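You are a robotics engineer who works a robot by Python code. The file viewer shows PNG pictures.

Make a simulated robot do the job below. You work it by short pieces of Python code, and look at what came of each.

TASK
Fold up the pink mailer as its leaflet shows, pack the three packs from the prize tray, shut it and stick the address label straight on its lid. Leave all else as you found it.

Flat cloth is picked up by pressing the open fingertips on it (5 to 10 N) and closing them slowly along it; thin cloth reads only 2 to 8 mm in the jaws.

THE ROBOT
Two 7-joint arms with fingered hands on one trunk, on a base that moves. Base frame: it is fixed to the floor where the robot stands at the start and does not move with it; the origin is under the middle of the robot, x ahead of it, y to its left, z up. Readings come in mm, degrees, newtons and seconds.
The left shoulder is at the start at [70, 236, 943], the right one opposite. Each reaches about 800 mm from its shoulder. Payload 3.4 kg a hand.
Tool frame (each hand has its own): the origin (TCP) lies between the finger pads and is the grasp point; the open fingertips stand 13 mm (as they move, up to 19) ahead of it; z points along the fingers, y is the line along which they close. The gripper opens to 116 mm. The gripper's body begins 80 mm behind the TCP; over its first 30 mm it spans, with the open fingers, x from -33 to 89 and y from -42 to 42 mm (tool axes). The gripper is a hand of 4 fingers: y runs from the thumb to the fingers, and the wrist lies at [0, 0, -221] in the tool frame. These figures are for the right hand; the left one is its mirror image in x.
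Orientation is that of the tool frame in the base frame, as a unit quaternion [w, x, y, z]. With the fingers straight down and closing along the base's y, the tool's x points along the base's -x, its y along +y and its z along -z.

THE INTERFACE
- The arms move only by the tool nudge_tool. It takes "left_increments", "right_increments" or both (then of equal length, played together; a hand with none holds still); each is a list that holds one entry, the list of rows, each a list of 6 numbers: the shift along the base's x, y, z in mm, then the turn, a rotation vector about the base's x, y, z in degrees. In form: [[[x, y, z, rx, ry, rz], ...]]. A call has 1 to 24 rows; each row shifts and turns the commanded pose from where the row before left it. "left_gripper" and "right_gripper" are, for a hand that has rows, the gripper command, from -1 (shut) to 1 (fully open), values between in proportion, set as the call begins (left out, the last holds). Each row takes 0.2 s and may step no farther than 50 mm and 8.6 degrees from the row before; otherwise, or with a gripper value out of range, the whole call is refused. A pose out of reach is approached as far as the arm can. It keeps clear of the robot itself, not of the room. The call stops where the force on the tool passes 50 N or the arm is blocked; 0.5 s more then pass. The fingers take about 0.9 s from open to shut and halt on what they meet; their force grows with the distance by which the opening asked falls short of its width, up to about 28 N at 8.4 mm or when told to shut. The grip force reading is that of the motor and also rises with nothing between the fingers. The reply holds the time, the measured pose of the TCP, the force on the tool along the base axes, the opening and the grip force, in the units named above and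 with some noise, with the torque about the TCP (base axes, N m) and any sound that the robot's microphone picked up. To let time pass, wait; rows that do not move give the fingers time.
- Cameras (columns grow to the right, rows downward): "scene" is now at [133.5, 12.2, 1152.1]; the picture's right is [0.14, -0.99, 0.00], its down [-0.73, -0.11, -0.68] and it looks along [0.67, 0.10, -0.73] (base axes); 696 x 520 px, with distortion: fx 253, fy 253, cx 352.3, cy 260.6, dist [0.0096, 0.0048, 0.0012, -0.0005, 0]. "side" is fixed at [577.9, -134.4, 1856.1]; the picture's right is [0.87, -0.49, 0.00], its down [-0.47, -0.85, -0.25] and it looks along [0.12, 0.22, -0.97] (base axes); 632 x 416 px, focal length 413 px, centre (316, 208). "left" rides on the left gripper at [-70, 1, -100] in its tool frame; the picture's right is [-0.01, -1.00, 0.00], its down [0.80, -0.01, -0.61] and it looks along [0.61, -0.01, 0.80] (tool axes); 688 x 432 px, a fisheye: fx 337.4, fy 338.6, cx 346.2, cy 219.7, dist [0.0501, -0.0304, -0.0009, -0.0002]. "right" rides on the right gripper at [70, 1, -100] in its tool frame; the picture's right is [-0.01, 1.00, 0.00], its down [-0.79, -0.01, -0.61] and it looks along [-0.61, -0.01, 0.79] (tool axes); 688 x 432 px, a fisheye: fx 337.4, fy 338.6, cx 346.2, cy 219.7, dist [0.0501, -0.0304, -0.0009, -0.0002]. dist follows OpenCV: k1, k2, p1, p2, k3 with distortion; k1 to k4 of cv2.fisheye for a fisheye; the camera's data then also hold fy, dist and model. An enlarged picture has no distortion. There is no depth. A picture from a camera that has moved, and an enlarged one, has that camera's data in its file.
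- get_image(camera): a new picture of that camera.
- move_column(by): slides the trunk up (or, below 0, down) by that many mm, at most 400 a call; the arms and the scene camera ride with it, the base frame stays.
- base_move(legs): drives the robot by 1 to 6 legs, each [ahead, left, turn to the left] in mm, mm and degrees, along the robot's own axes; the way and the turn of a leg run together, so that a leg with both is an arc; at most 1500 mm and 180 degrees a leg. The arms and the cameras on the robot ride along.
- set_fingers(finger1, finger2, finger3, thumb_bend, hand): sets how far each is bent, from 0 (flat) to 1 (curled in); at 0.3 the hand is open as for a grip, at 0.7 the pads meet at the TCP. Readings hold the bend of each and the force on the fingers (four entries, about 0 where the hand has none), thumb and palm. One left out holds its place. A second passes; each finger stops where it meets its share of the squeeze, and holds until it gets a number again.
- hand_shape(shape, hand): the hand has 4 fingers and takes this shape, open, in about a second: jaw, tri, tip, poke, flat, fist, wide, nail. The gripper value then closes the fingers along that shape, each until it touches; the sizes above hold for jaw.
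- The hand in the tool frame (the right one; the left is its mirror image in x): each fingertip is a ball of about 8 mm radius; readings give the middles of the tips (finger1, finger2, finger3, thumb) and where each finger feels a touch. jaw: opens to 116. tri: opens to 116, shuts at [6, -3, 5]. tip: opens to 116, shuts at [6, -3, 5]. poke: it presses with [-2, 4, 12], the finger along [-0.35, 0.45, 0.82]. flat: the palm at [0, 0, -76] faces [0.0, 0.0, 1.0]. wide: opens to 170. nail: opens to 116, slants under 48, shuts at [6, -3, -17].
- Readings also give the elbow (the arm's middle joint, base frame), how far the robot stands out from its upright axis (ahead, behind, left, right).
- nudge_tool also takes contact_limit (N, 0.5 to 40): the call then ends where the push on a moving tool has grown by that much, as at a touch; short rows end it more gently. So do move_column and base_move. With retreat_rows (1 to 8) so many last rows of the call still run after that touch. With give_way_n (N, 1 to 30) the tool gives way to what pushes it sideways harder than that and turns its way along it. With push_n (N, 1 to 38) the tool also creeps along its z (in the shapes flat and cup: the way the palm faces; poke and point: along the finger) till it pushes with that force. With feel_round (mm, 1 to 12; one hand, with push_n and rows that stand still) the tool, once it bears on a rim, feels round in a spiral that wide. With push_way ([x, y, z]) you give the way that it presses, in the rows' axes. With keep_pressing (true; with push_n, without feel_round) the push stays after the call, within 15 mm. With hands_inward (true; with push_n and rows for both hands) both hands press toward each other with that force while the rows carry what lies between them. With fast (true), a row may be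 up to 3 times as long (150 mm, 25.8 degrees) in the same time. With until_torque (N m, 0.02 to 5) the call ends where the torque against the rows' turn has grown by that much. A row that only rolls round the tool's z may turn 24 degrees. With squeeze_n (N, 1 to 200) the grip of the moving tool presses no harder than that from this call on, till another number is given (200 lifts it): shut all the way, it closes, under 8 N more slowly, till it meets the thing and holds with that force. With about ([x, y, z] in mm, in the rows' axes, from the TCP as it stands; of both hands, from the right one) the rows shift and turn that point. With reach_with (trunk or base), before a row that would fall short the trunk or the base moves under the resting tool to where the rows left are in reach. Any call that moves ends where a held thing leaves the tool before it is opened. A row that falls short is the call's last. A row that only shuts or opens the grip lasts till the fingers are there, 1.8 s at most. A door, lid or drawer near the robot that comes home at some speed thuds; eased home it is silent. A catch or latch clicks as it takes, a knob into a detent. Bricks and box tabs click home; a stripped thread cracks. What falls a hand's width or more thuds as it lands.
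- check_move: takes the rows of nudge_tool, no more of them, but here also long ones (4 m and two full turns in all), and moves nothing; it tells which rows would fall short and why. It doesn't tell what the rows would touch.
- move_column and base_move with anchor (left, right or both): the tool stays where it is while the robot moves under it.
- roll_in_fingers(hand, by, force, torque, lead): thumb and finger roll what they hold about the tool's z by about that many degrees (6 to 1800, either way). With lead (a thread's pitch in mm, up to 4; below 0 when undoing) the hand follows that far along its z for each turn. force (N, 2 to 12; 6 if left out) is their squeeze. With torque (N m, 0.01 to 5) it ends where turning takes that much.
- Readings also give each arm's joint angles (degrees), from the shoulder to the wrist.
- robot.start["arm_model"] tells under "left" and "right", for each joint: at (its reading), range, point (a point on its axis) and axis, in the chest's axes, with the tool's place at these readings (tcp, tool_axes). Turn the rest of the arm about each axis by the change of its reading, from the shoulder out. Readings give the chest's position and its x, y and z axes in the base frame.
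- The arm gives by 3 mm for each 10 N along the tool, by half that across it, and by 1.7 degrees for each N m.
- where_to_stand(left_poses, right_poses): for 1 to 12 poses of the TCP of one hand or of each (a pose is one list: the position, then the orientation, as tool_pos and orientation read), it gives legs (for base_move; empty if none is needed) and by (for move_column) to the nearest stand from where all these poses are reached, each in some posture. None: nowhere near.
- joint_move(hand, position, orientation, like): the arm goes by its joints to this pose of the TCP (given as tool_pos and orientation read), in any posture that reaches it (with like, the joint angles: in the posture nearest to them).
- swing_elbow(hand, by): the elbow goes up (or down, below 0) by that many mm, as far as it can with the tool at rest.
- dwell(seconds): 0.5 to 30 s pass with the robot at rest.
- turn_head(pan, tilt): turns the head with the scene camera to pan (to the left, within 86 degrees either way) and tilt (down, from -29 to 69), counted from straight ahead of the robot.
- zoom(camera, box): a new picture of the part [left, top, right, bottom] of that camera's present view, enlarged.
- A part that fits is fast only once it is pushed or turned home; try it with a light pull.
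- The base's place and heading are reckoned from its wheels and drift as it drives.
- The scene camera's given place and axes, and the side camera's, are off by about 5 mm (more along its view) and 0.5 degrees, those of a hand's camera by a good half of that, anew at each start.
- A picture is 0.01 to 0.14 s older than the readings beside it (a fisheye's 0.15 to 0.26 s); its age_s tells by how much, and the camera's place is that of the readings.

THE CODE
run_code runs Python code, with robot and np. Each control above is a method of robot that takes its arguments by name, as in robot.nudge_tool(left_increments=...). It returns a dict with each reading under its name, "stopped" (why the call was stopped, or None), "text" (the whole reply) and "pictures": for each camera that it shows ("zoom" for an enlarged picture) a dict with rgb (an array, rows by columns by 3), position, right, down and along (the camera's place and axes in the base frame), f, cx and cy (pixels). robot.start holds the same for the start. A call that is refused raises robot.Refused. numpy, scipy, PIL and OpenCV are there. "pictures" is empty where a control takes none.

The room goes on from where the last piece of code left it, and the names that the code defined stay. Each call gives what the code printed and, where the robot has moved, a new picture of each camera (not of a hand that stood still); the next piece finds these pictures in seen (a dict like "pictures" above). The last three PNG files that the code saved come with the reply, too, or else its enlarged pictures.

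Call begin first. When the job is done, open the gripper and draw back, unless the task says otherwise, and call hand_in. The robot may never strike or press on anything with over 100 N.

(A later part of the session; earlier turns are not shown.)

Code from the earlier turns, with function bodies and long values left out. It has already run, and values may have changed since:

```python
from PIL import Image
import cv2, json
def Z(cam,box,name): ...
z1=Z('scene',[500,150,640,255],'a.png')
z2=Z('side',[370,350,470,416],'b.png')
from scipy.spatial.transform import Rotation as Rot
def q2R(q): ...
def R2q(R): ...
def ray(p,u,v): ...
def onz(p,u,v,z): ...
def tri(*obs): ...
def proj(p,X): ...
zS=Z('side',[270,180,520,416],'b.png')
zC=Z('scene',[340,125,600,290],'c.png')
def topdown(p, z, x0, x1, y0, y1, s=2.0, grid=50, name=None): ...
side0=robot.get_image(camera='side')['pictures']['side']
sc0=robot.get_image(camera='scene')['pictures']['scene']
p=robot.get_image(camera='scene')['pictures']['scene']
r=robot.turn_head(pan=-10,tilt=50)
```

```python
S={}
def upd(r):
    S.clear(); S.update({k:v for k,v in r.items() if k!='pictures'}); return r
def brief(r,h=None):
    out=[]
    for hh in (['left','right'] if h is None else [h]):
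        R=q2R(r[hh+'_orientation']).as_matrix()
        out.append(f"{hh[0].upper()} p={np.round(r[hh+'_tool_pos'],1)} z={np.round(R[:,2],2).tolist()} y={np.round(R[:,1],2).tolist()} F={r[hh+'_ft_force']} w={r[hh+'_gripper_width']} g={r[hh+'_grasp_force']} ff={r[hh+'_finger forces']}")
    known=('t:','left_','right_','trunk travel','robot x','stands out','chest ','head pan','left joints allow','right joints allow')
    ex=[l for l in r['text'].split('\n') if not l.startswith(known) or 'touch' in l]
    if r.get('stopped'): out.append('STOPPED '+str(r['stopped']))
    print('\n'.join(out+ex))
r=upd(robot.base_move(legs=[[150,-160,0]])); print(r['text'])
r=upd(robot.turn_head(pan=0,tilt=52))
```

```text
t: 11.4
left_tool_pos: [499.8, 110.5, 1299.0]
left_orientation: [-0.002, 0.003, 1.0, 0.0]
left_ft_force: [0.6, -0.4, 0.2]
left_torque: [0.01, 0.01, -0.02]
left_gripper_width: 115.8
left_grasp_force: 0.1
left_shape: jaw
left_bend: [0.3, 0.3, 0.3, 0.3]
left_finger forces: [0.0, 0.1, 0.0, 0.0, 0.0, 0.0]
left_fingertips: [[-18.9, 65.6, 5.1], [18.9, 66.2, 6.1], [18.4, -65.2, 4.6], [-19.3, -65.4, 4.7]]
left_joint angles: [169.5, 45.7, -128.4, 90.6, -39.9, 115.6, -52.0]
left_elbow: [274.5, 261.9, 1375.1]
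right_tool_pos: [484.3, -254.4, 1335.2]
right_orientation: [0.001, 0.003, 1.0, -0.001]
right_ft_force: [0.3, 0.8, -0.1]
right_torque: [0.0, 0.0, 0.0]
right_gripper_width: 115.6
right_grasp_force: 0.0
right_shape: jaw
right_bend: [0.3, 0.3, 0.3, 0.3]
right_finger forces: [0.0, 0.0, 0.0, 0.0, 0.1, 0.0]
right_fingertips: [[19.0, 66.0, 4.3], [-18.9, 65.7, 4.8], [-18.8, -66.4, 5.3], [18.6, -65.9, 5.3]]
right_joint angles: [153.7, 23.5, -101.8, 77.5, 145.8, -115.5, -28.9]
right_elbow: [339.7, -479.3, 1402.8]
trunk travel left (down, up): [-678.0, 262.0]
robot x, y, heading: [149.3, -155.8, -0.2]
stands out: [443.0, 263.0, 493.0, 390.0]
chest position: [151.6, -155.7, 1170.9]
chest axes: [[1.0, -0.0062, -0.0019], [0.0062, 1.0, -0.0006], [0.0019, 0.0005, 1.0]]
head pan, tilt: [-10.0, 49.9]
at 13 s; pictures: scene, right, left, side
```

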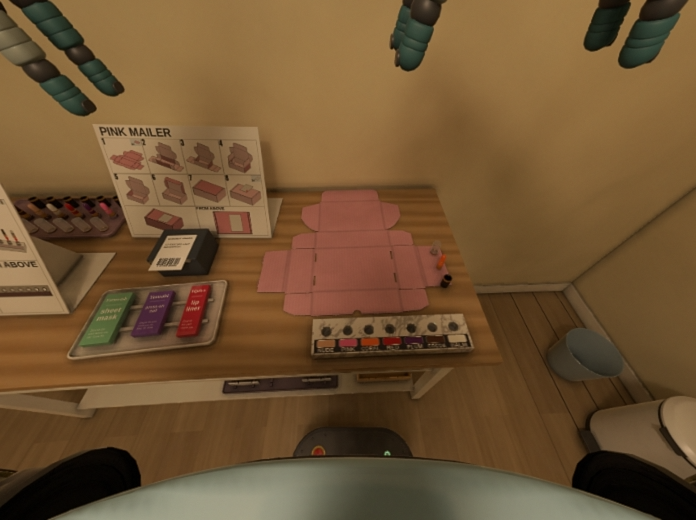

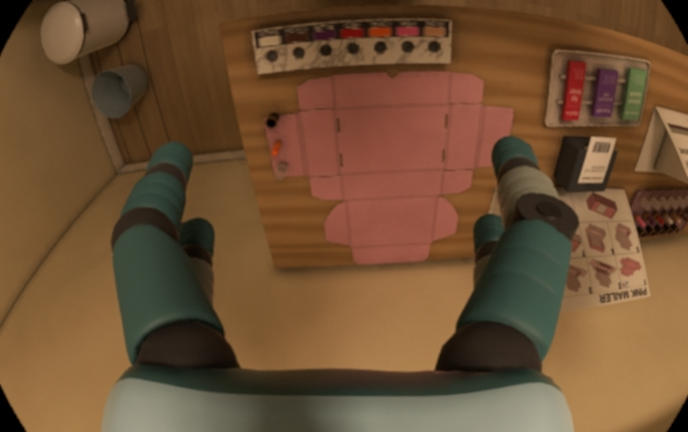

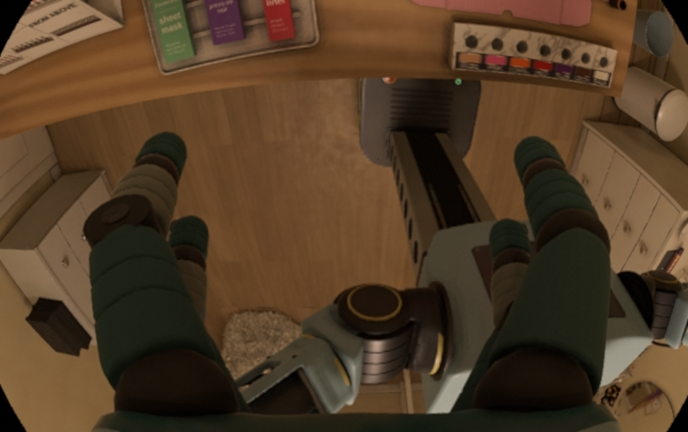

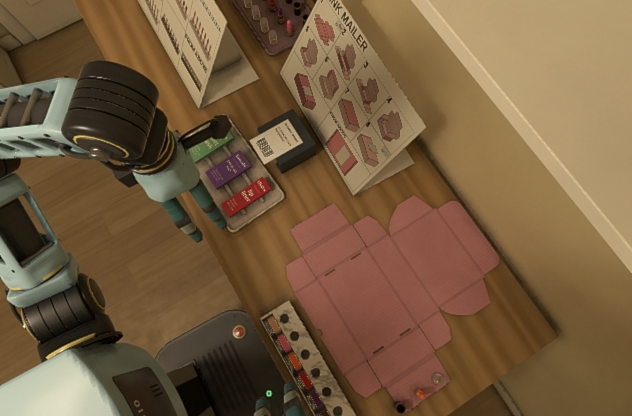

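```python
def unit(v): v=np.array(v,float); return v/np.linalg.norm(v)
def ori(z,y):
    z=unit(z); y=np.array(y,float); y=unit(y-z*(y@z)); return Rot.from_matrix(np.stack([np.cross(y,z),y,z],1))
def rv(axis,deg): return Rot.from_rotvec(unit(axis)*np.radians(deg))
CMD={}
def sync(h=None):
    for hh in (['left','right'] if h is None else [h]):
        CMD[hh]=(np.array(S[hh+'_tool_pos'],float),q2R(S[hh+'_orientation']))
def meas(h): return np.array(S[h+'_tool_pos'],float),q2R(S[h+'_orientation'])
sync()
def interp(p0,R0,p1,R1,step=30,astep=7,n=None):
    d=np.array(p1,float)-p0; w=(R1*R0.inv()).as_rotvec()
    if n is None: n=int(max(1,np.ceil(np.linalg.norm(d)/step),np.ceil(np.degrees(np.linalg.norm(w))/astep)))
    return [(p0+d*(i+1)/n,Rot.from_rotvec(w*(i+1)/n)*R0) for i in range(n)]
def torows(p,R,poses):
    rows=[]
    for p1,R1 in poses:
        rows.append([float(a) for a in list(p1-p)+list(np.degrees((R1*R.inv()).as_rotvec()))]); p,R=p1,R1
    return rows
LOG=[]
def play(paths,grip=None,quiet=False,chunk=24,**kw):
    # paths: {hand:[(p,R),...]}
    n=max(len(v) for v in paths.values())
    paths={h:list(v)+[v[-1]]*(n-len(v)) for h,v in paths.items()}
    r=None
    for i in range(0,n,chunk):
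        a=dict(kw)
        for h,v in paths.items():
            a[h+'_increments']=[torows(*CMD[h],v[i:i+chunk])]
            if grip and h in grip and i==0: a[h+'_gripper']=float(grip[h])
        r=upd(robot.nudge_tool(**a))
        bad=r.get('stopped') or 'out of reach' in r['text']
        for h,v in paths.items():
            CMD[h]=v[i:i+chunk][-1]
            if bad or 'push_n' in kw or 'give_way_n' in kw: sync(h)
        if bad: break
    global LAST; LAST=r
    if not quiet or bad: brief(r,list(paths)[0] if len(paths)==1 else None)
    r['bad']=bool(bad)
    return r
def path(h,wps,step=30,astep=7):
    p,R=CMD[h]; out=[]
    for w in wps:
        p1,R1=w if isinstance(w,tuple) else (w,None)
        p1=p if p1 is None else np.array(p1,float); R1=R if R1 is None else R1
        out+=interp(p,R,p1,R1,step,astep); p,R=p1,R1
    return out
def go(h,p=None,R=None,step=30,astep=7,g=None,**kw):
    return play({h:path(h,[(p,R)],step,astep)},grip=None if g is None else {h:g},**kw)
def rel(h,d,**kw): return go(h,CMD[h][0]+np.array(d,float),**kw)
def check(h,wps):
    p,R=CMD[h]; poses=[]
    for w in wps:
        p1,R1=w if isinstance(w,tuple) else (w,None)
        p1=p if p1 is None else np.array(p1,float); R1=R if R1 is None else R1
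        poses.append((p1,R1)); p,R=p1,R1
    r=robot.check_move(**{h+'_increments':[torows(*CMD[h],poses)]}); print(h,r['text']); return r
DN=[0,0,-1]
RD=ori(DN,[0,1,0]); LD=ori(DN,[0,-1,0])
check('right',[([620,-330,1050],RD)])
check('left',[([600,60,1150],ori(DN,[1,0,0])),([600,30,1080],LD)])
check('left',[([600,60,1150],ori(DN,[-1,0,0])),([600,30,1080],LD)])
```

```text
right every row is in reach
right fingertips at the last pose, as now bent (base frame): [[600.0, -265.0, 1045.0], [638.0, -265.0, 1045.0], [638.0, -397.0, 1044.0], [600.0, -397.0, 1044.0]]
left left hand would fall short: row 2 (row 2: joint 6, 7 at its end (1 is at the shoulder); short by 33.0 mm and 40.0 degrees; another posture of the arm reaches the last pose; with reach_with the robot looks for a place from which the rows are in reach)
left fingertips at the last pose, as now bent (base frame): [[580.0, -37.0, 1077.0], [618.0, -37.0, 1077.0], [618.0, 95.0, 1077.0], [580.0, 95.0, 1077.0]]
left every row is in reach
left fingertips at the last pose, as now bent (base frame): [[580.0, -37.0, 1077.0], [618.0, -37.0, 1077.0], [618.0, 95.0, 1077.0], [580.0, 95.0, 1077.0]]
at 13 s; pictures: scene, side
```

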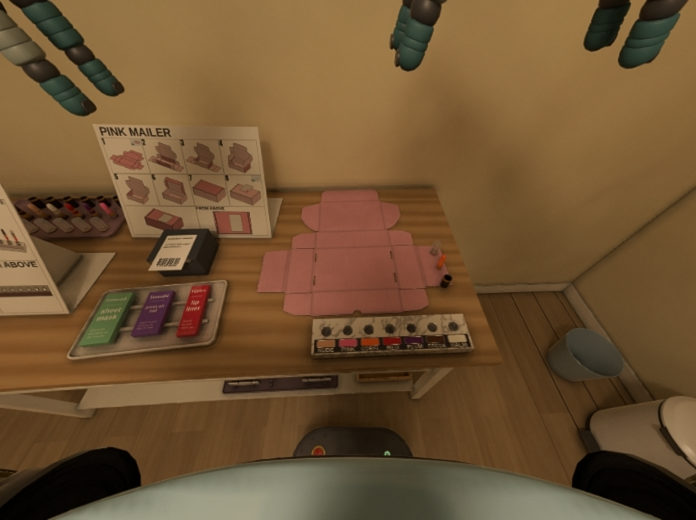

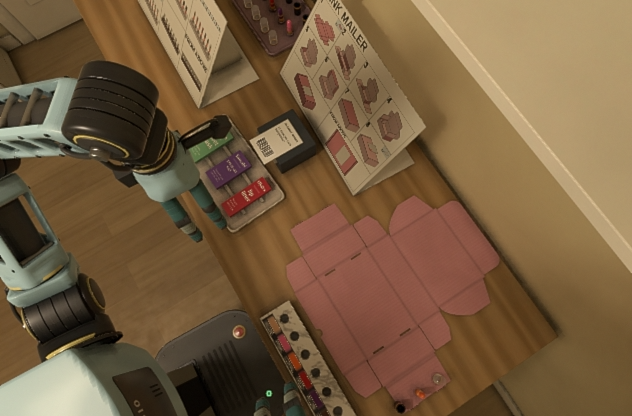

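```python
r=play({'left':path('left',[([600,60,1150],ori(DN,[-1,0,0])),([600,0,1060],LD)],astep=8),'right':path('right',[([620,-330,1040],RD)])})
print(r['text'])
```

```text
L p=[ 598.8   -1.2 1061.8] z=[-0.01, 0.0, -1.0] y=[0.0, -1.0, -0.0] F=[0.0, -0.5, -0.4] w=115.8 g=0.0 ff=[0.0, 0.1, 0.1, 0.0, 0.0, 0.0]
R p=[ 620.  -330.6 1039.4] z=[-0.0, 0.0, -1.0] y=[0.0, 1.0, 0.0] F=[0.0, -0.1, 0.6] w=115.6 g=0.1 ff=[0.0, 0.0, 0.0, 0.0, 0.0, 0.0]
t: 18.6
left_tool_pos: [598.8, -1.2, 1061.8]
left_orientation: [-0.002, 1.0, 0.002, -0.003]
left_ft_force: [0.0, -0.5, -0.4]
left_torque: [0.02, -0.01, 0.01]
left_gripper_width: 115.8
left_grasp_force: 0.0
left_shape: jaw
left_bend: [0.3, 0.3, 0.3, 0.3]
left_finger forces: [0.0, 0.1, 0.1, 0.0, 0.0, 0.0]
left_fingertips: [[-18.9, 65.6, 5.1], [18.9, 66.2, 6.1], [18.4, -65.2, 4.6], [-19.3, -65.4, 4.7]]
left_joint angles: [137.0, 36.2, -126.9, 104.0, -55.3, 78.5, 142.3]
left_elbow: [391.8, 217.3, 1332.6]
right_tool_pos: [620.0, -330.6, 1039.4]
right_orientation: [-0.001, 0.0, 1.0, 0.001]
right_ft_force: [0.0, -0.1, 0.6]
right_torque: [0.01, -0.02, 0.02]
right_gripper_width: 115.6
right_grasp_force: 0.1
right_shape: jaw
right_bend: [0.3, 0.3, 0.3, 0.3]
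right_finger forces: [0.0, 0.0, 0.0, 0.0, 0.0, 0.0]
right_fingertips: [[19.0, 66.0, 4.3], [-18.9, 65.7, 4.8], [-18.8, -66.4, 5.3], [18.6, -65.9, 5.3]]
right_joint angles: [127.6, 38.9, -120.9, 100.2, 117.3, -80.6, -39.3]
right_elbow: [406.7, -545.9, 1298.9]
left joints allow a turn about the tool's z of: [320.0, -40.0]
right joints allow a turn about the tool's z of: [220.0, -130.0]
trunk travel left (down, up): [-678.0, 262.0]
robot x, y, heading: [149.3, -155.8, -0.2]
stands out: [523.0, 263.0, 454.0, 464.0]
chest position: [152.3, -157.0, 1170.8]
chest axes: [[1.0, -0.0063, -0.0028], [0.0063, 1.0, 0.0], [0.0028, -0.0001, 1.0]]
head pan, tilt: [0.0, 52.1]
at 19 s; pictures: scene, right, left, side
```

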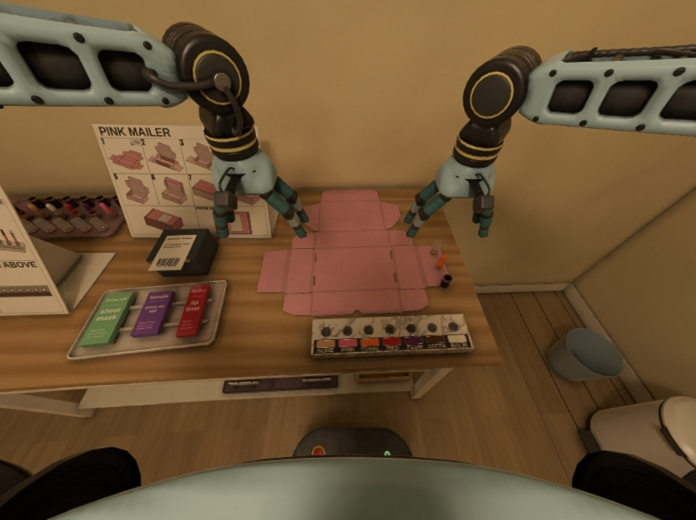

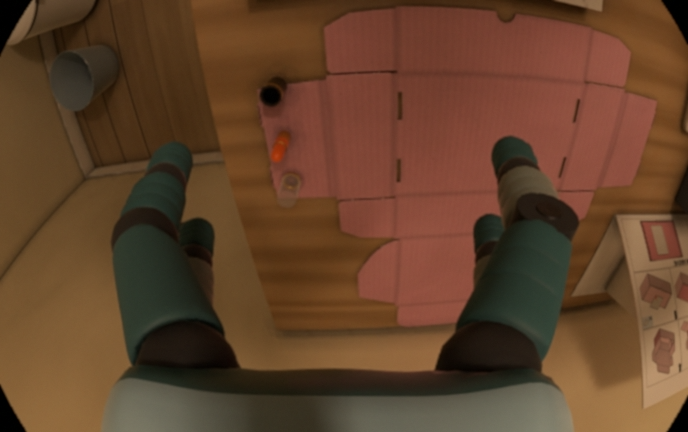

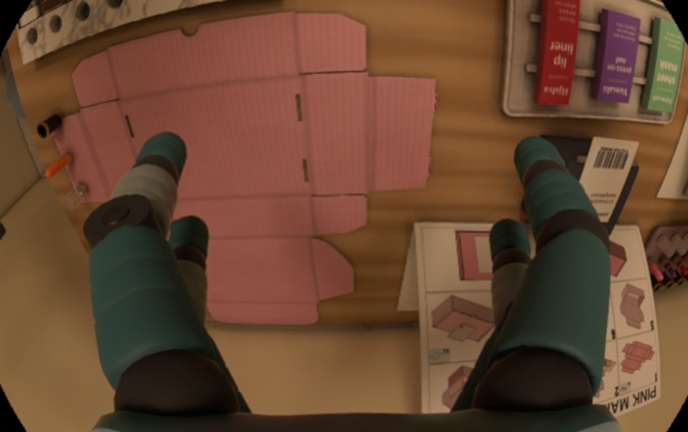

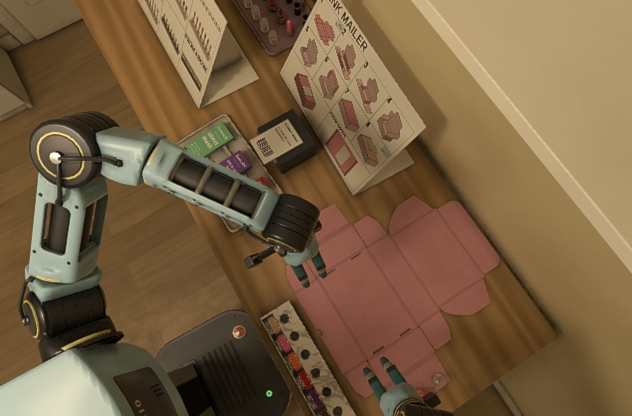

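```python
r=upd(robot.joint_move(hand='left',position=[560,40,1120],orientation=R2q(LD),like=[137,36,-127,104,124,-78,-38])); sync(); print(r['left_joint angles'])
go('right',[560,-190,1280],RD)
upd(robot.turn_head(pan=-5,tilt=15))
def boxaround(p,X,half,W=696,H=520):
    u,v=proj(p,X)[0]; hw=half; hh=half*H/W
    u=min(max(u,hw),W-hw); v=min(max(v,hh),H-hh)
    return [int(u-hw),int(v-hh),int(u+hw),int(v+hh)]
DIM={'scene':(696,520),'side':(632,416),'left':(688,432),'right':(688,432)}
def look(cam,X,half,name=None):
    p=robot.get_image(camera=cam)['pictures'][cam]
    z=robot.zoom(camera=cam,box=boxaround(p,X,half,*DIM[cam]))['pictures']['zoom']
    if name: Image.fromarray(np.clip(z['rgb']*1.3,0,255).astype(np.uint8)).save(name)
    return z
def grip(h,g,n=3,**kw): return play({h:[CMD[h]]*n},grip={h:g},**kw)
ims=[]
r=upd(robot.hand_shape(shape='nail',hand='right'))
for g in [1,0,-0.25,-0.5,-0.75,-1]:
    r=grip('right',g,quiet=True); print(g,r['right_gripper_width'],r['right_fingertips'],r['right_bend'])
    ims.append(look('scene',CMD['right'][0]+[0,0,35],100)['rgb'])
def sheet(ims,name,cols=3,s=0.7,gain=1.3):
    ims=[cv2.resize(np.clip(i*gain,0,255).astype(np.uint8),None,fx=s,fy=s,interpolation=cv2.INTER_AREA) for i in ims]
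    H=max(i.shape[0] for i in ims);W=max(i.shape[1] for i in ims)
    rows=int(np.ceil(len(ims)/cols)); out=np.zeros((rows*H,cols*W,3),np.uint8)
    for k,i in enumerate(ims): out[(k//cols)*H:(k//cols)*H+i.shape[0],(k%cols)*W:(k%cols)*W+i.shape[1]]=i
    Image.fromarray(out).save(name)
sheet(ims,'a.png')
```

```text
[144.0, 48.1, -122.0, 109.9, 125.2, -90.1, -37.8]
R p=[ 559.8 -186.8 1279.5] z=[-0.0, 0.0, -1.0] y=[0.0, 1.0, 0.0] F=[0.3, 0.1, -0.1] w=115.6 g=0.1 ff=[0.0, 0.0, 0.0, 0.0, 0.0, 0.0]
1 115.6 [[19.0, 66.0, 4.3], [-18.9, 65.7, 4.8], [-18.8, -66.4, 5.3], [18.6, -65.9, 5.3]] [0.3, 0.3, 0.3, 0.3]
0 58.2 [[19.5, 37.1, -6.8], [-18.6, 36.2, -7.3], [-19.3, -37.1, -6.8], [18.9, -36.6, -8.8]] [0.51, 0.51, 0.51, 0.48]
-0.25 43.9 [[19.5, 26.9, -15.0], [-19.9, 26.1, -14.9], [-19.2, -26.8, -14.1], [19.9, -27.1, -15.1]] [0.59, 0.59, 0.59, 0.48]
-0.5 28.8 [[19.0, 22.3, -18.4], [-18.9, 21.0, -17.9], [-18.9, -21.9, -17.7], [18.6, -22.6, -17.1]] [0.64, 0.64, 0.64, 0.48]
-0.75 13.7 [[19.5, 14.7, -18.1], [-19.7, 14.0, -18.0], [-19.9, -13.7, -18.3], [19.5, -15.1, -16.5]] [0.71, 0.71, 0.71, 0.48]
-1 0.0 [[19.6, 5.4, -18.3], [-18.9, 4.9, -17.9], [-19.0, -5.3, -18.6], [19.1, -4.2, -19.3]] [0.77, 0.77, 0.77, 0.56]
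at 36 s; pictures: scene, right, left, side, a.png
```

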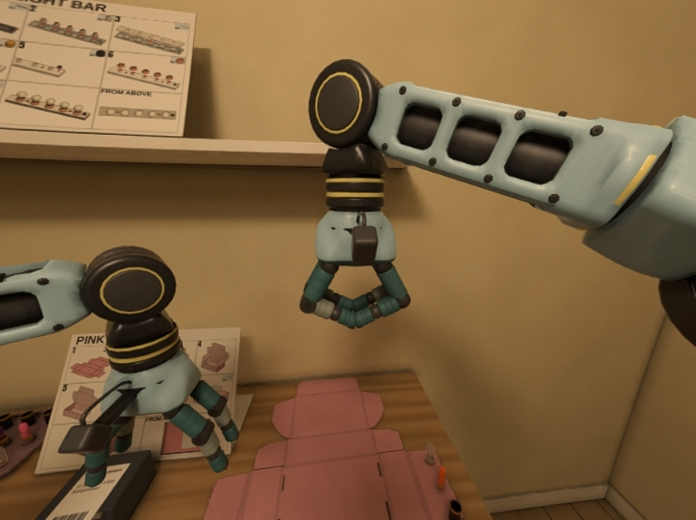

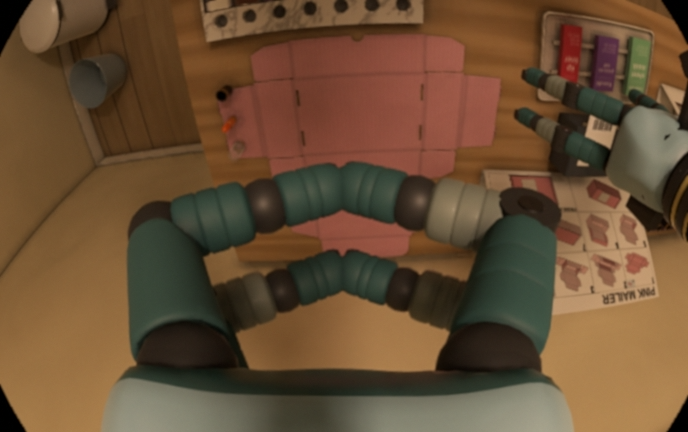

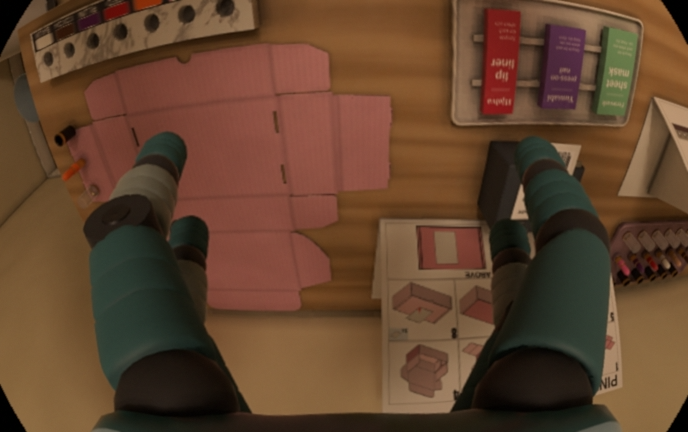

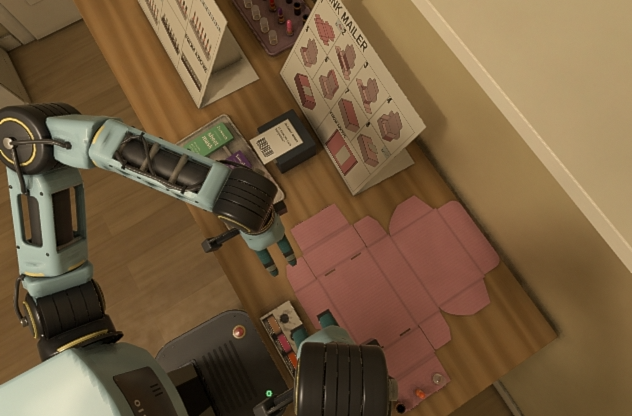

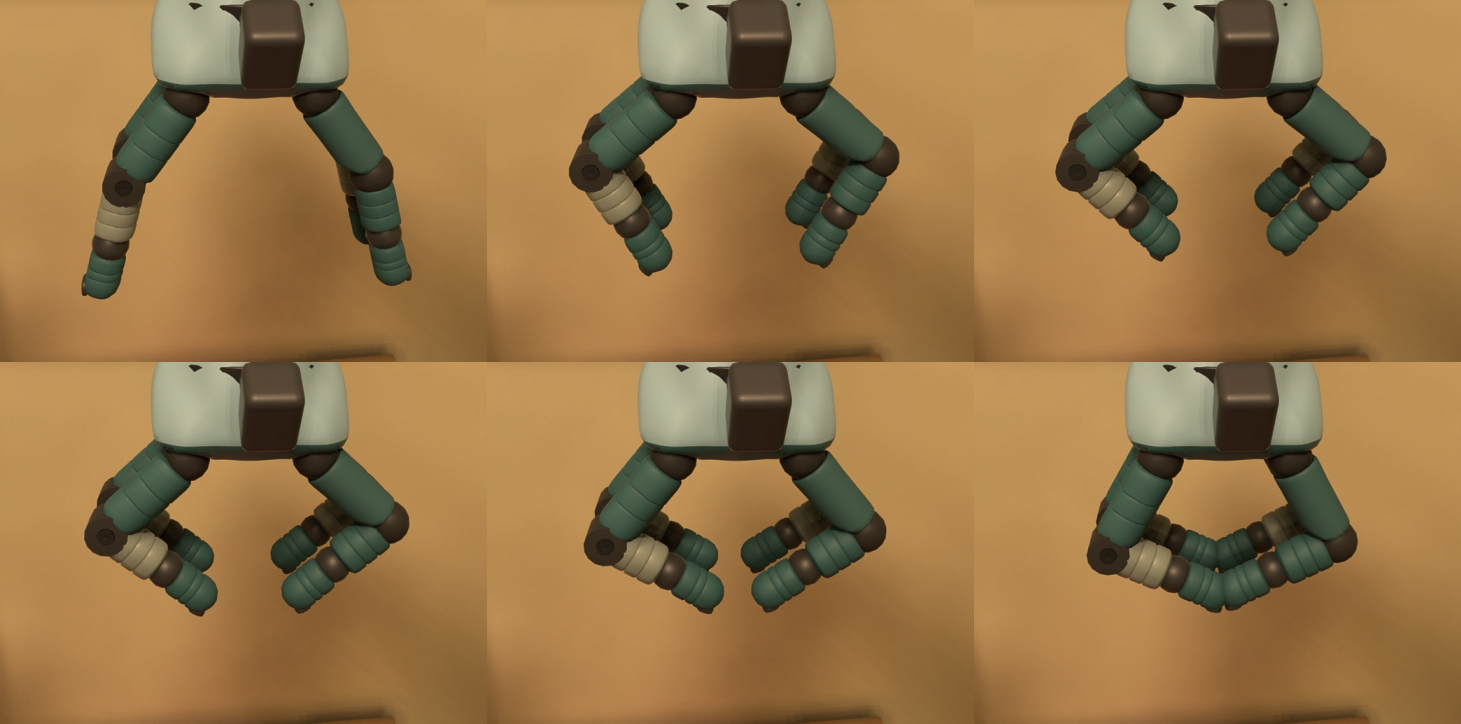

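```python
ims=[]
r=grip('right',-0.5,quiet=True)
zn=look('scene',CMD['right'][0]+[-19,0,20],58,'b.png')
for sh,gs in [('poke',[None]),('flat',[None]),('fist',[None]),('tip',[-0.8]),('tri',[-0.8]),('jaw',[0,-0.6,-1]),('wide',[None])]:
    r=upd(robot.hand_shape(shape=sh,hand='right'))
    for g in gs:
        if g is not None: r=grip('right',g,quiet=True)
        print(sh,g,r['right_gripper_width'],r['right_fingertips'],r['right_bend'])
        ims.append(look('scene',CMD['right'][0]+[0,0,35],100)['rgb'])
sheet(ims,'a.png',s=0.6)
r=upd(robot.hand_shape(shape='jaw',hand='right'))
scS=robot.get_image(camera='scene')['pictures']['scene']
for uv in [(0,138),(300,150),(405,168),(300,168)]:
    o,d=ray(scS,*uv); print(uv,[ (o+d*(x-o[0])/d[0]).round() for x in (870,920,1070)])
```

```text
poke None 0.0 [[19.4, 13.3, -18.4], [-19.8, 11.9, -19.6], [-18.6, -11.7, -18.8], [3.1, 4.0, 5.1]] [0.72, 0.73, 0.73, 0.24]
flat None 0.0 [[19.4, 19.0, 13.6], [-18.6, 10.9, 13.5], [-19.1, -10.8, 13.0], [9.4, 18.5, 2.2]] [0.59, 0.64, 0.64, 0.0]
fist None 0.0 [[19.0, -13.5, 1.2], [-18.8, 5.3, 11.4], [-18.9, -4.7, 10.1], [8.3, -2.7, 4.9]] [0.79, 0.69, 0.7, 0.7]
tip -0.8 10.9 [[19.3, 14.3, 4.5], [-19.0, 14.9, 5.3], [-18.8, -13.9, 5.0], [18.2, -13.4, 5.1]] [0.66, 0.66, 0.66, 0.66]
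tri -0.8 11.3 [[18.6, 14.3, 5.0], [-18.9, 14.3, 5.0], [-19.5, -13.9, 5.3], [19.5, -14.3, 4.6]] [0.66, 0.65, 0.66, 0.66]
jaw 0 57.6 [[19.3, 37.4, 5.5], [-19.1, 37.0, 5.4], [-18.6, -36.8, 5.2], [18.5, -36.9, 5.2]] [0.5, 0.5, 0.5, 0.5]
jaw -0.6 22.2 [[19.1, 19.1, 5.3], [-18.9, 19.1, 5.1], [-18.9, -18.7, 3.9], [18.8, -19.7, 5.5]] [0.62, 0.62, 0.62, 0.62]
jaw -1 0.2 [[18.9, 6.7, 5.4], [-19.4, 2.7, 3.7], [-19.6, -5.3, 4.9], [19.1, -3.8, 4.2]] [0.71, 0.72, 0.71, 0.7]
wide None 167.0 [[19.8, 88.0, -8.1], [-18.8, 86.4, -5.7], [-18.6, -85.7, -7.0], [19.5, -91.1, -9.7]] [0.06, 0.08, 0.07, 0.05]
(0, 138) [array([ 870.,  418., 1522.]), array([ 920.,  469., 1530.]), array([1070.,  623., 1554.])]
(300, 150) [array([ 870., -110., 1516.]), array([ 920., -105., 1524.]), array([1070.,  -90., 1546.])]
(405, 168) [array([ 870., -333., 1483.]), array([ 920., -347., 1488.]), array([1070., -391., 1501.])]
(300, 168) [array([ 870., -108., 1481.]), array([ 920., -103., 1486.]), array([1070.,  -88., 1499.])]
at 56 s; pictures: scene, right, side, b.png, a.png
```

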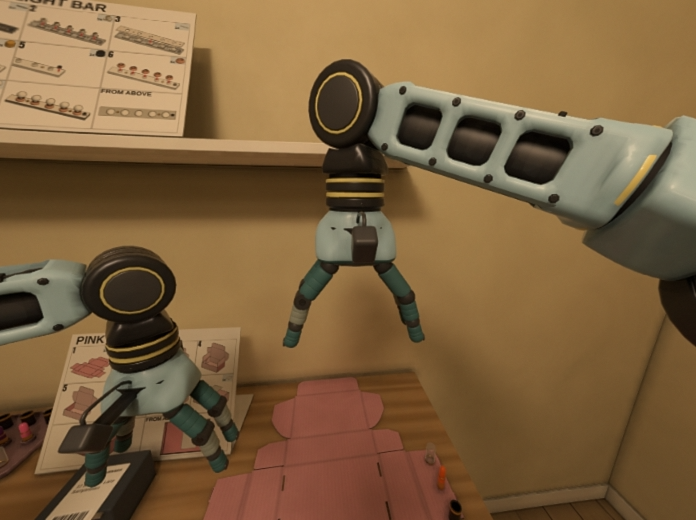

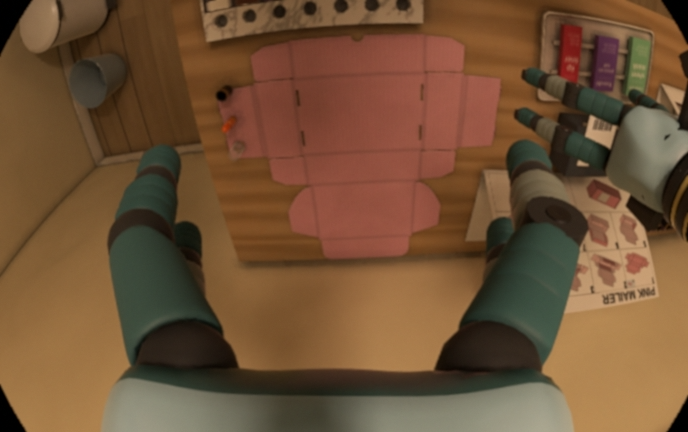

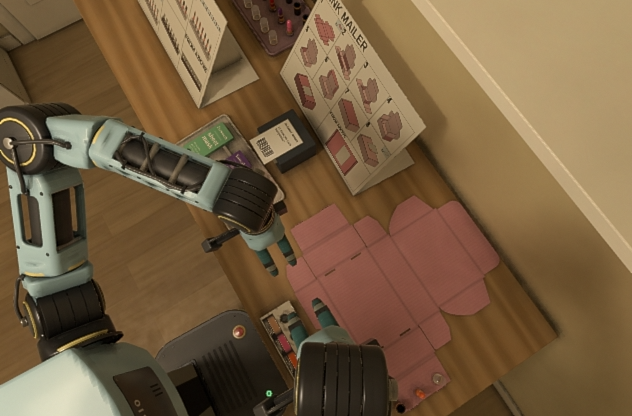

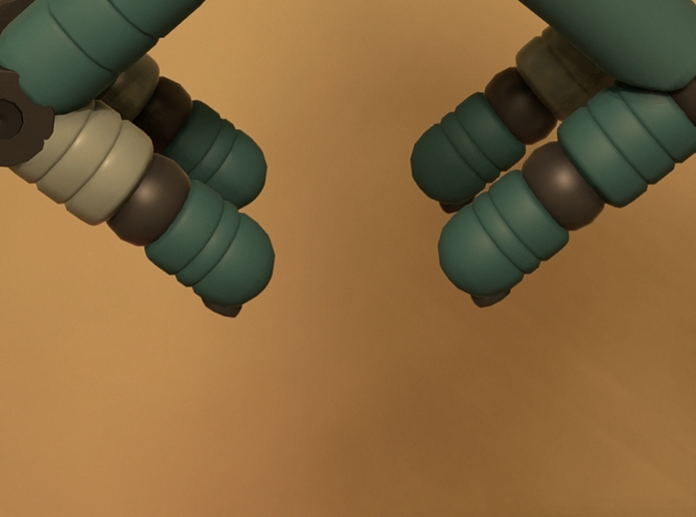

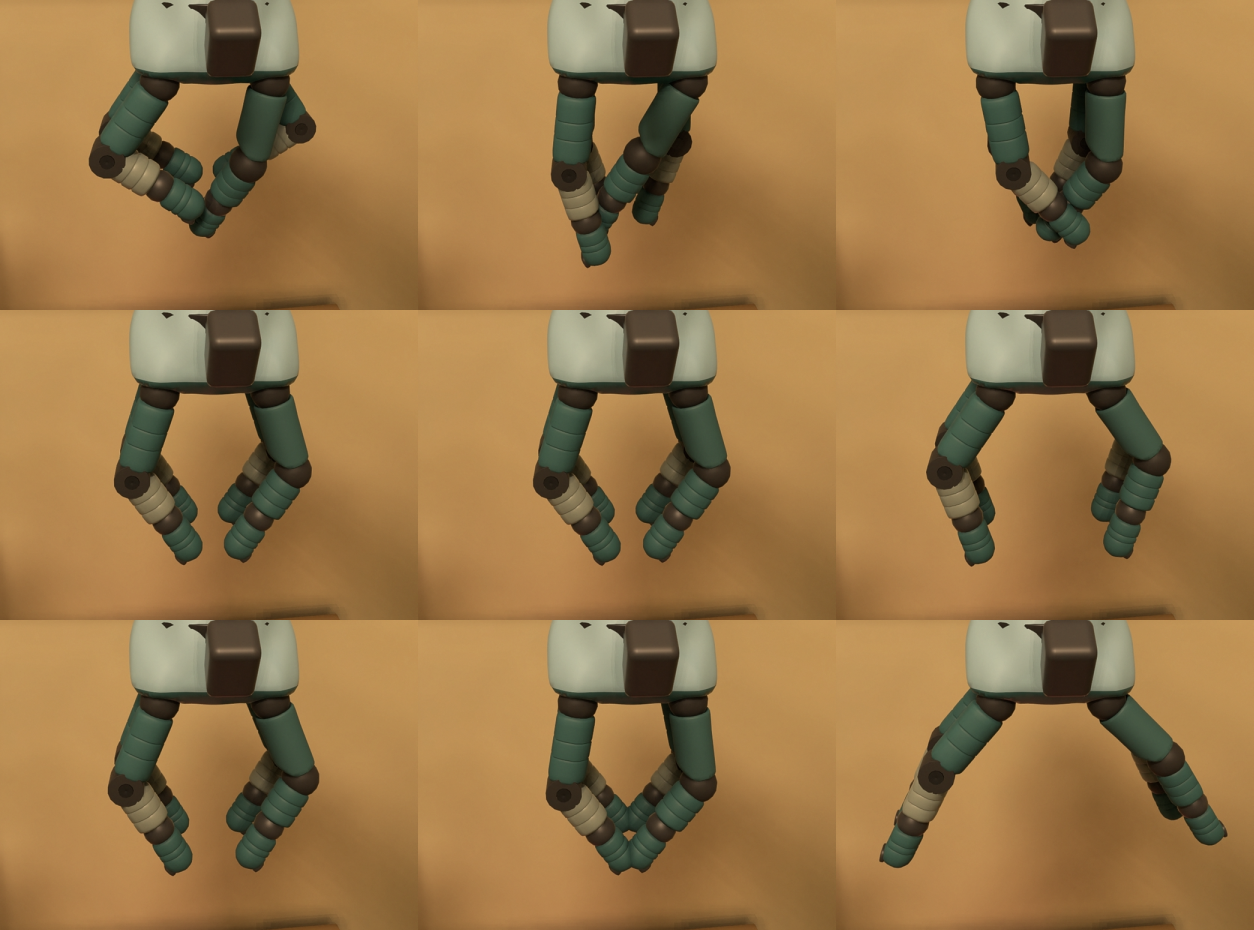

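```python
r=upd(robot.hand_shape(shape='tip',hand='right'))
for g in [-0.5,-0.9,-1]:
    r=grip('right',g,quiet=True); print(g,r['right_gripper_width'],r['right_fingertips'])
r=upd(robot.hand_shape(shape='jaw',hand='right'))
go('right',[620,-400,1020],RD)
upd(robot.turn_head(pan=0,tilt=55))
sc1=robot.get_image(camera='scene')['pictures']['scene']
p0=robot.start['pictures']['scene']
Image.fromarray(np.clip(cv2.resize(p0['rgb'][260:440,40:560],None,fx=2,fy=2)*1.6,0,255).astype(np.uint8)).save('a.png')
Image.fromarray(np.clip(cv2.resize(sc1['rgb'][320:500,0:520],None,fx=2,fy=2)*1.6,0,255).astype(np.uint8)).save('b.png')
```

```text
-0.5 28.6 [[18.9, 22.0, 5.1], [-19.5, 23.3, 5.1], [-19.2, -23.6, 5.0], [19.1, -23.3, 4.8]]
-0.9 6.0 [[18.7, 11.2, 4.7], [-18.9, 10.7, 3.8], [-19.4, -10.3, 2.9], [19.4, -11.9, 4.0]]
-1 0.1 [[18.5, 6.7, 4.2], [-19.3, 5.3, 3.2], [-18.6, -3.7, 3.8], [18.5, -3.7, 2.8]]
R p=[ 619.9 -401.3 1019.6] z=[-0.0, 0.0, -1.0] y=[0.0, 1.0, 0.0] F=[-1.4, 0.0, 0.1] w=115.5 g=0.2 ff=[0.0, 0.1, 0.0, 0.0, 0.0, 0.0]
at 68 s; pictures: scene, right, side, a.png, b.png
```

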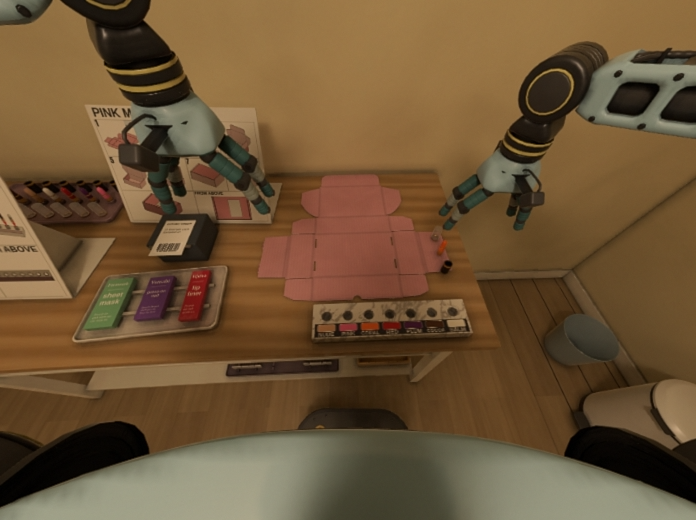

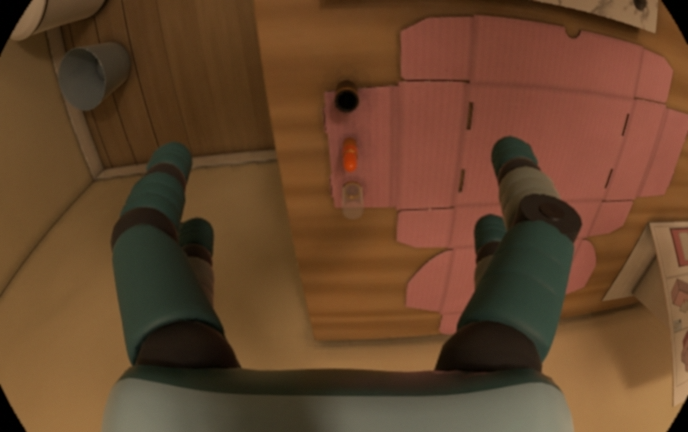

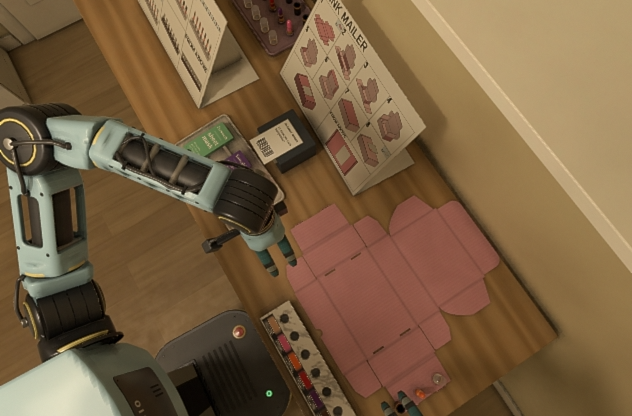

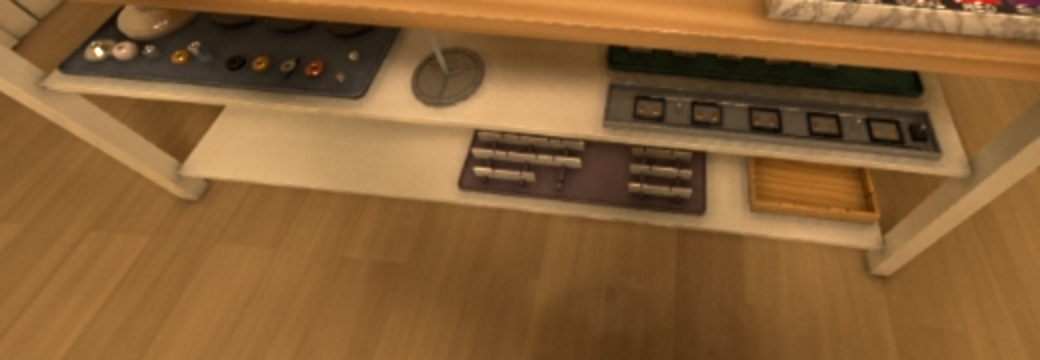

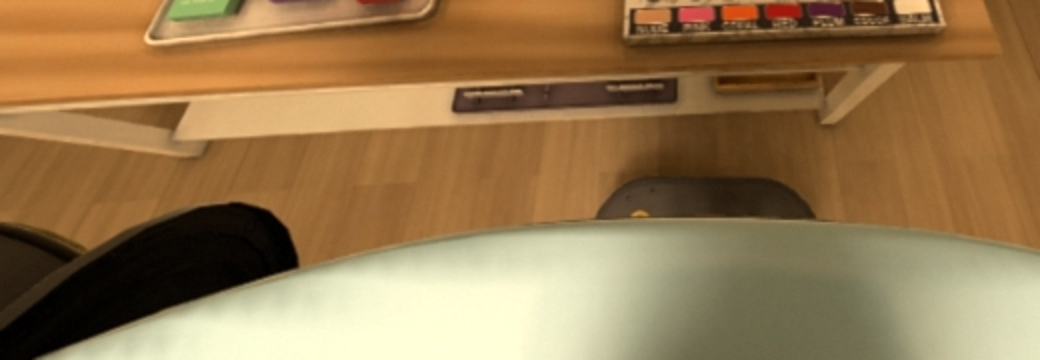

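```python
f1=lambda u,v:(p0,40+u/2,260+v/2); f2=lambda u,v:(sc1,u/2,320+v/2)
print(tri(f1(882,247),f2(820,107)),tri(f1(180,174),f2(175,138)),tri(f1(459,188),f2(455,111)),tri(f1(884,276),f2(832,124)))
print(onz(sc1,355,408,240),onz(sc1,355,408,200))
pr=seen['right']
print('hand cam items',onz(pr,347,94,800),onz(pr,347,99,836),onz(pr,350,146,800),onz(pr,352,192,803))
print(onz(pr,470,115,800),onz(pr,462,180,800),onz(pr,626,124,800),onz(pr,610,177,800))
print(onz(sc1,315,242,800),onz(sc1,315,266,800),onz(sc1,392,239,800),onz(sc1,396,263,800))
check('right',[([760,-403,830],RD)])
check('right',[([900,-430,830],RD)])
```

```text
(array([ 512.8, -420.7,  136.5]), [1.6, 1.6]) (array([ 482.5, 1070.3,   45. ]), [0.3, 0.3]) (array([520.8, 424.2,  88.3]), [0.6, 0.6]) (array([ 501.1, -469.9,    9. ]), [1.4, 1.4])
[ 372.1 -168.6  240. ] [ 375.5 -168.9  200. ]
hand cam items [ 642.1 -398.9  800. ] [ 636.2 -399.   836. ] [ 697.3 -396.2  800. ] [ 751.5 -394.2  803. ]
[ 660.4 -273.9  800. ] [ 737.5 -269.8  800. ] [649.2 -56.9 800. ] [725.4 -52.3 800. ]
[740.8 -51.9 800. ] [657.3 -58.5 800. ] [ 750.9 -275.8  800. ] [ 666.1 -278.6  800. ]
right every row is in reach
right fingertips at the last pose, as now bent (base frame): [[740.0, -338.0, 824.0], [778.0, -337.0, 824.0], [777.0, -469.0, 824.0], [739.0, -469.0, 824.0]]
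right right hand would fall short: row 1 (row 1: the arm is stretched; short by 126.0 mm and 0.0 degrees; no clear posture reaches the last pose from here; it does with the base 200.0 mm ahead and 0.0 to the left; with reach_with the robot looks for a place from which the rows are in reach)
right fingertips at the last pose, as now bent (base frame): [[880.0, -365.0, 824.0], [918.0, -364.0, 824.0], [917.0, -496.0, 824.0], [879.0, -496.0, 824.0]]
at 68 s; pictures: scene, side
```

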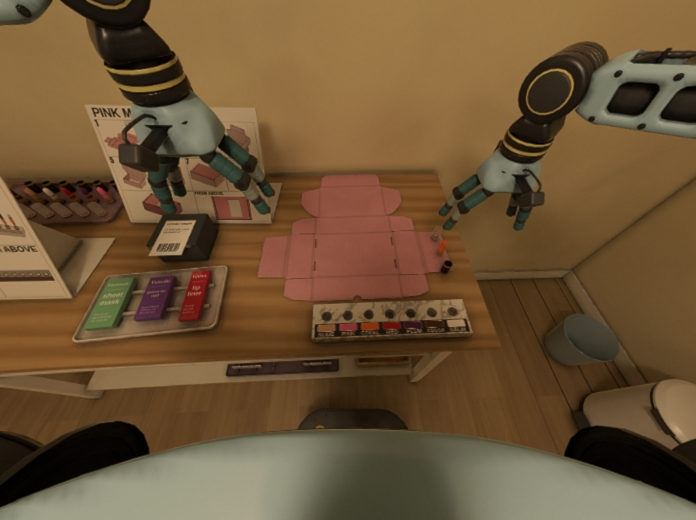

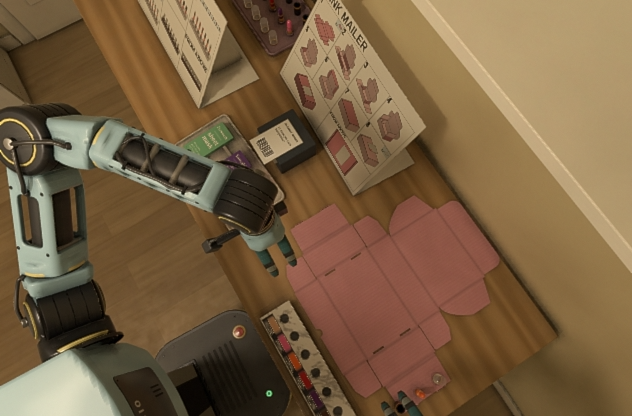

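```python
r=upd(robot.base_move(legs=[[85,0,0]])); sync(); brief(r); print(r['robot x, y, heading'],r['chest position'])
go('left',[600,230,1120],LD)
go('right',[830,-405,950],RD,g=0.0)
```

```text
L p=[ 645.1   37.1 1119.8] z=[-0.01, -0.0, -1.0] y=[0.0, -1.0, 0.0] F=[-0.3, -0.8, 0.3] w=115.9 g=0.0 ff=[0.0, 0.0, 0.0, 0.1, 0.0, 0.0]
R p=[ 705.6 -400.  1019.2] z=[-0.0, 0.0, -1.0] y=[0.0, 1.0, 0.0] F=[-0.1, 0.4, 0.3] w=115.5 g=0.0 ff=[0.1, 0.0, 0.1, 0.0, 0.1, 0.1]
[236.8, -155.7, -0.3] [238.4, -158.0, 1171.0]
L p=[ 599.9  232.1 1120.4] z=[0.0, -0.0, -1.0] y=[-0.0, -1.0, 0.0] F=[-0.3, -0.2, 0.5] w=115.9 g=0.1 ff=[0.1, 0.0, 0.1, 0.0, 0.0, 0.0]
R p=[ 827.7 -406.5  948.6] z=[0.0, 0.0, -1.0] y=[0.0, 1.0, 0.0] F=[-0.8, 0.3, -0.2] w=57.5 g=0.1 ff=[0.1, 0.0, 0.0, 0.1, 0.0, 0.1]
at 74 s; pictures: scene, right, left, side
```

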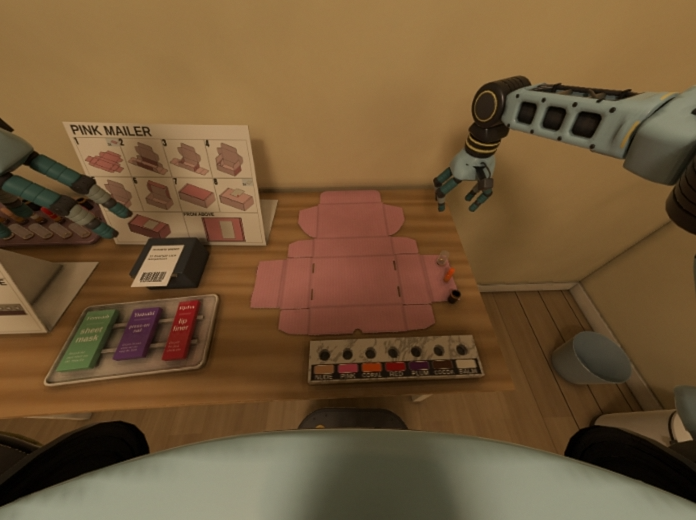

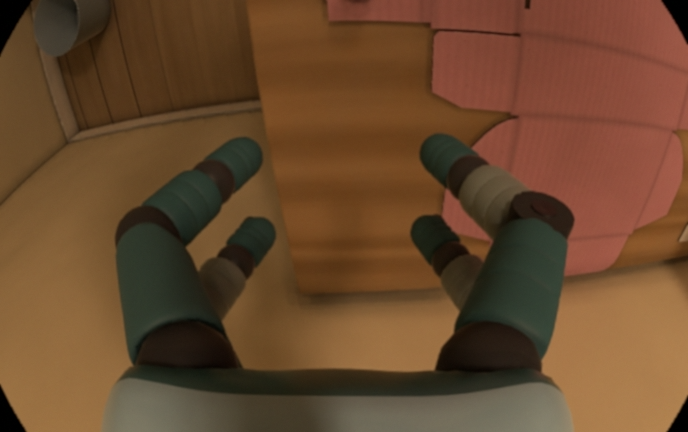

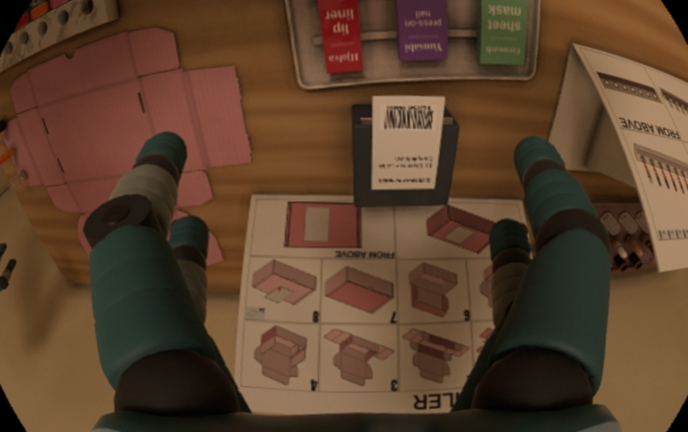

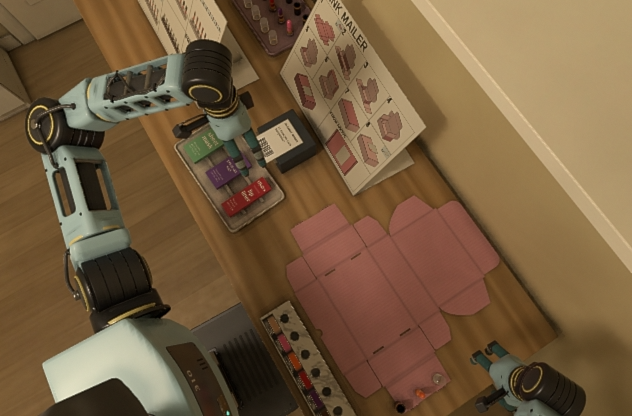

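```python
def tips(h,r=None):
    r=S if r is None else r
    return np.array(r[h+'_tool_pos'])+q2R(r[h+'_orientation']).apply(np.array(r[h+'_fingertips']))
def touch(h,d,lim=2.0,step=2.0,quiet=False,**kw):
    return go(h,CMD[h][0]+np.array(d,float),step=step,contact_limit=lim,quiet=quiet,**kw)
play({'right':path('right',[[700,-165,950],[700,-165,830]])},grip={'right':0.6},quiet=True)
r=touch('right',[0,0,-35],lim=2); print(r['text']); print(tips('right'))
play({'right':path('right',[[700,-165,900],[500,60,900],[500,60,828]])},quiet=True)
r=touch('right',[0,0,-35],lim=2); print(tips('right'))
rel('right',[0,0,100])
```

```text
R p=[ 699.4 -166.1  815.4] z=[0.0, 0.0, -1.0] y=[0.0, 1.0, 0.0] F=[0.7, -0.3, 0.3] w=93.2 g=0.1 ff=[0.1, 0.2, 0.2, 0.0, 0.2, 0.1]
STOPPED stopped in row 10 (right hand): the force on the tool changed by as much as was asked; the commanded pose now lies on the row's line, as far along as the tool got
stopped in row 10 (right hand): the force on the tool changed by as much as was asked; the commanded pose now lies on the row's line, as far along as the tool got
t: 80.4
left_tool_pos: [600.7, 233.3, 1119.3]
left_orientation: [0.001, 1.0, -0.001, 0.001]
left_ft_force: [-0.7, -0.4, 0.1]
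left_torque: [0.02, 0.01, 0.01]
left_gripper_width: 115.9
left_grasp_force: 0.1
left_shape: jaw
left_bend: [0.3, 0.3, 0.3, 0.3]
left_finger forces: [0.1, 0.0, 0.0, 0.0, 0.0, 0.0]
left_fingertips: [[-18.9, 65.6, 5.1], [18.9, 66.2, 6.1], [18.4, -65.2, 4.6], [-19.3, -65.4, 4.7]]
left_joint angles: [150.3, 84.2, -121.6, 112.6, 106.7, -113.7, -59.5]
left_elbow: [346.2, 350.6, 1212.1]
right_tool_pos: [699.4, -166.1, 815.4]
right_orientation: [0.0, 0.0, 1.0, 0.001]
right_ft_force: [0.7, -0.3, 0.3]
right_torque: [0.01, 0.01, 0.04]
right_gripper_width: 93.2
right_grasp_force: 0.1
right_shape: jaw
right_bend: [0.38, 0.38, 0.38, 0.38]
right_finger forces: [0.1, 0.2, 0.2, 0.0, 0.2, 0.1]
right_fingertips: [[18.9, 54.3, 4.9], [-18.3, 54.1, 4.8], [-19.5, -55.1, 5.0], [19.0, -54.7, 4.8]]
right_joint angles: [98.6, 5.3, -126.4, 82.1, 105.6, -56.4, -21.1]
right_elbow: [576.9, -396.4, 1196.4]
right joints allow a turn about the tool's z of: [200.0, -150.0]
trunk travel left (down, up): [-681.0, 259.0]
robot x, y, heading: [236.8, -155.7, -0.3]
stands out: [510.0, 263.0, 572.0, 307.0]
chest position: [236.6, -155.7, 1174.0]
chest axes: [[1.0, -0.0067, -0.0024], [0.0067, 1.0, -0.0015], [0.0024, 0.0015, 1.0]]
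head pan, tilt: [0.1, 55.0]
stopped in row 10 (right hand): the force on the tool changed by as much as was asked; the commanded pose now lies on the row's line, as far along as the tool got
[[ 680.5 -111.8  810.6]
 [ 717.7 -112.   810.7]
 [ 718.9 -221.2  810.3]
 [ 680.4 -220.8  810.5]]
R p=[515.4  42.5 899.9] z=[0.0, 0.0, -1.0] y=[0.0, 1.0, 0.0] F=[1.0, 0.2, -0.6] w=93.2 g=0.1 ff=[0.0, 0.1, 0.1, 0.0, 0.0, 0.0]
right hand out of reach, approached as far as the arm can: row 14 (row 14: joint 2 at its end (1 is at the shoulder); short by 24.0 mm and 0.0 degrees)
R p=[514.9  43.4 878.6] z=[0.0, 0.0, -1.0] y=[0.0, 1.0, 0.0] F=[1.2, 0.1, -0.7] w=93.2 g=0.1 ff=[0.1, 0.1, 0.1, 0.0, 0.0, 0.0]
[[496.   97.7 873.9]
 [533.2  97.5 874. ]
 [534.4 -11.7 873.4]
 [495.9 -11.3 873.6]]
R p=[515.9  43.3 979.7] z=[0.0, 0.0, -1.0] y=[-0.0, 1.0, 0.0] F=[0.1, -0.1, -0.1] w=93.2 g=0.0 ff=[0.1, 0.0, 0.1, 0.0, 0.0, 0.0]
at 90 s; pictures: scene, right, side
```

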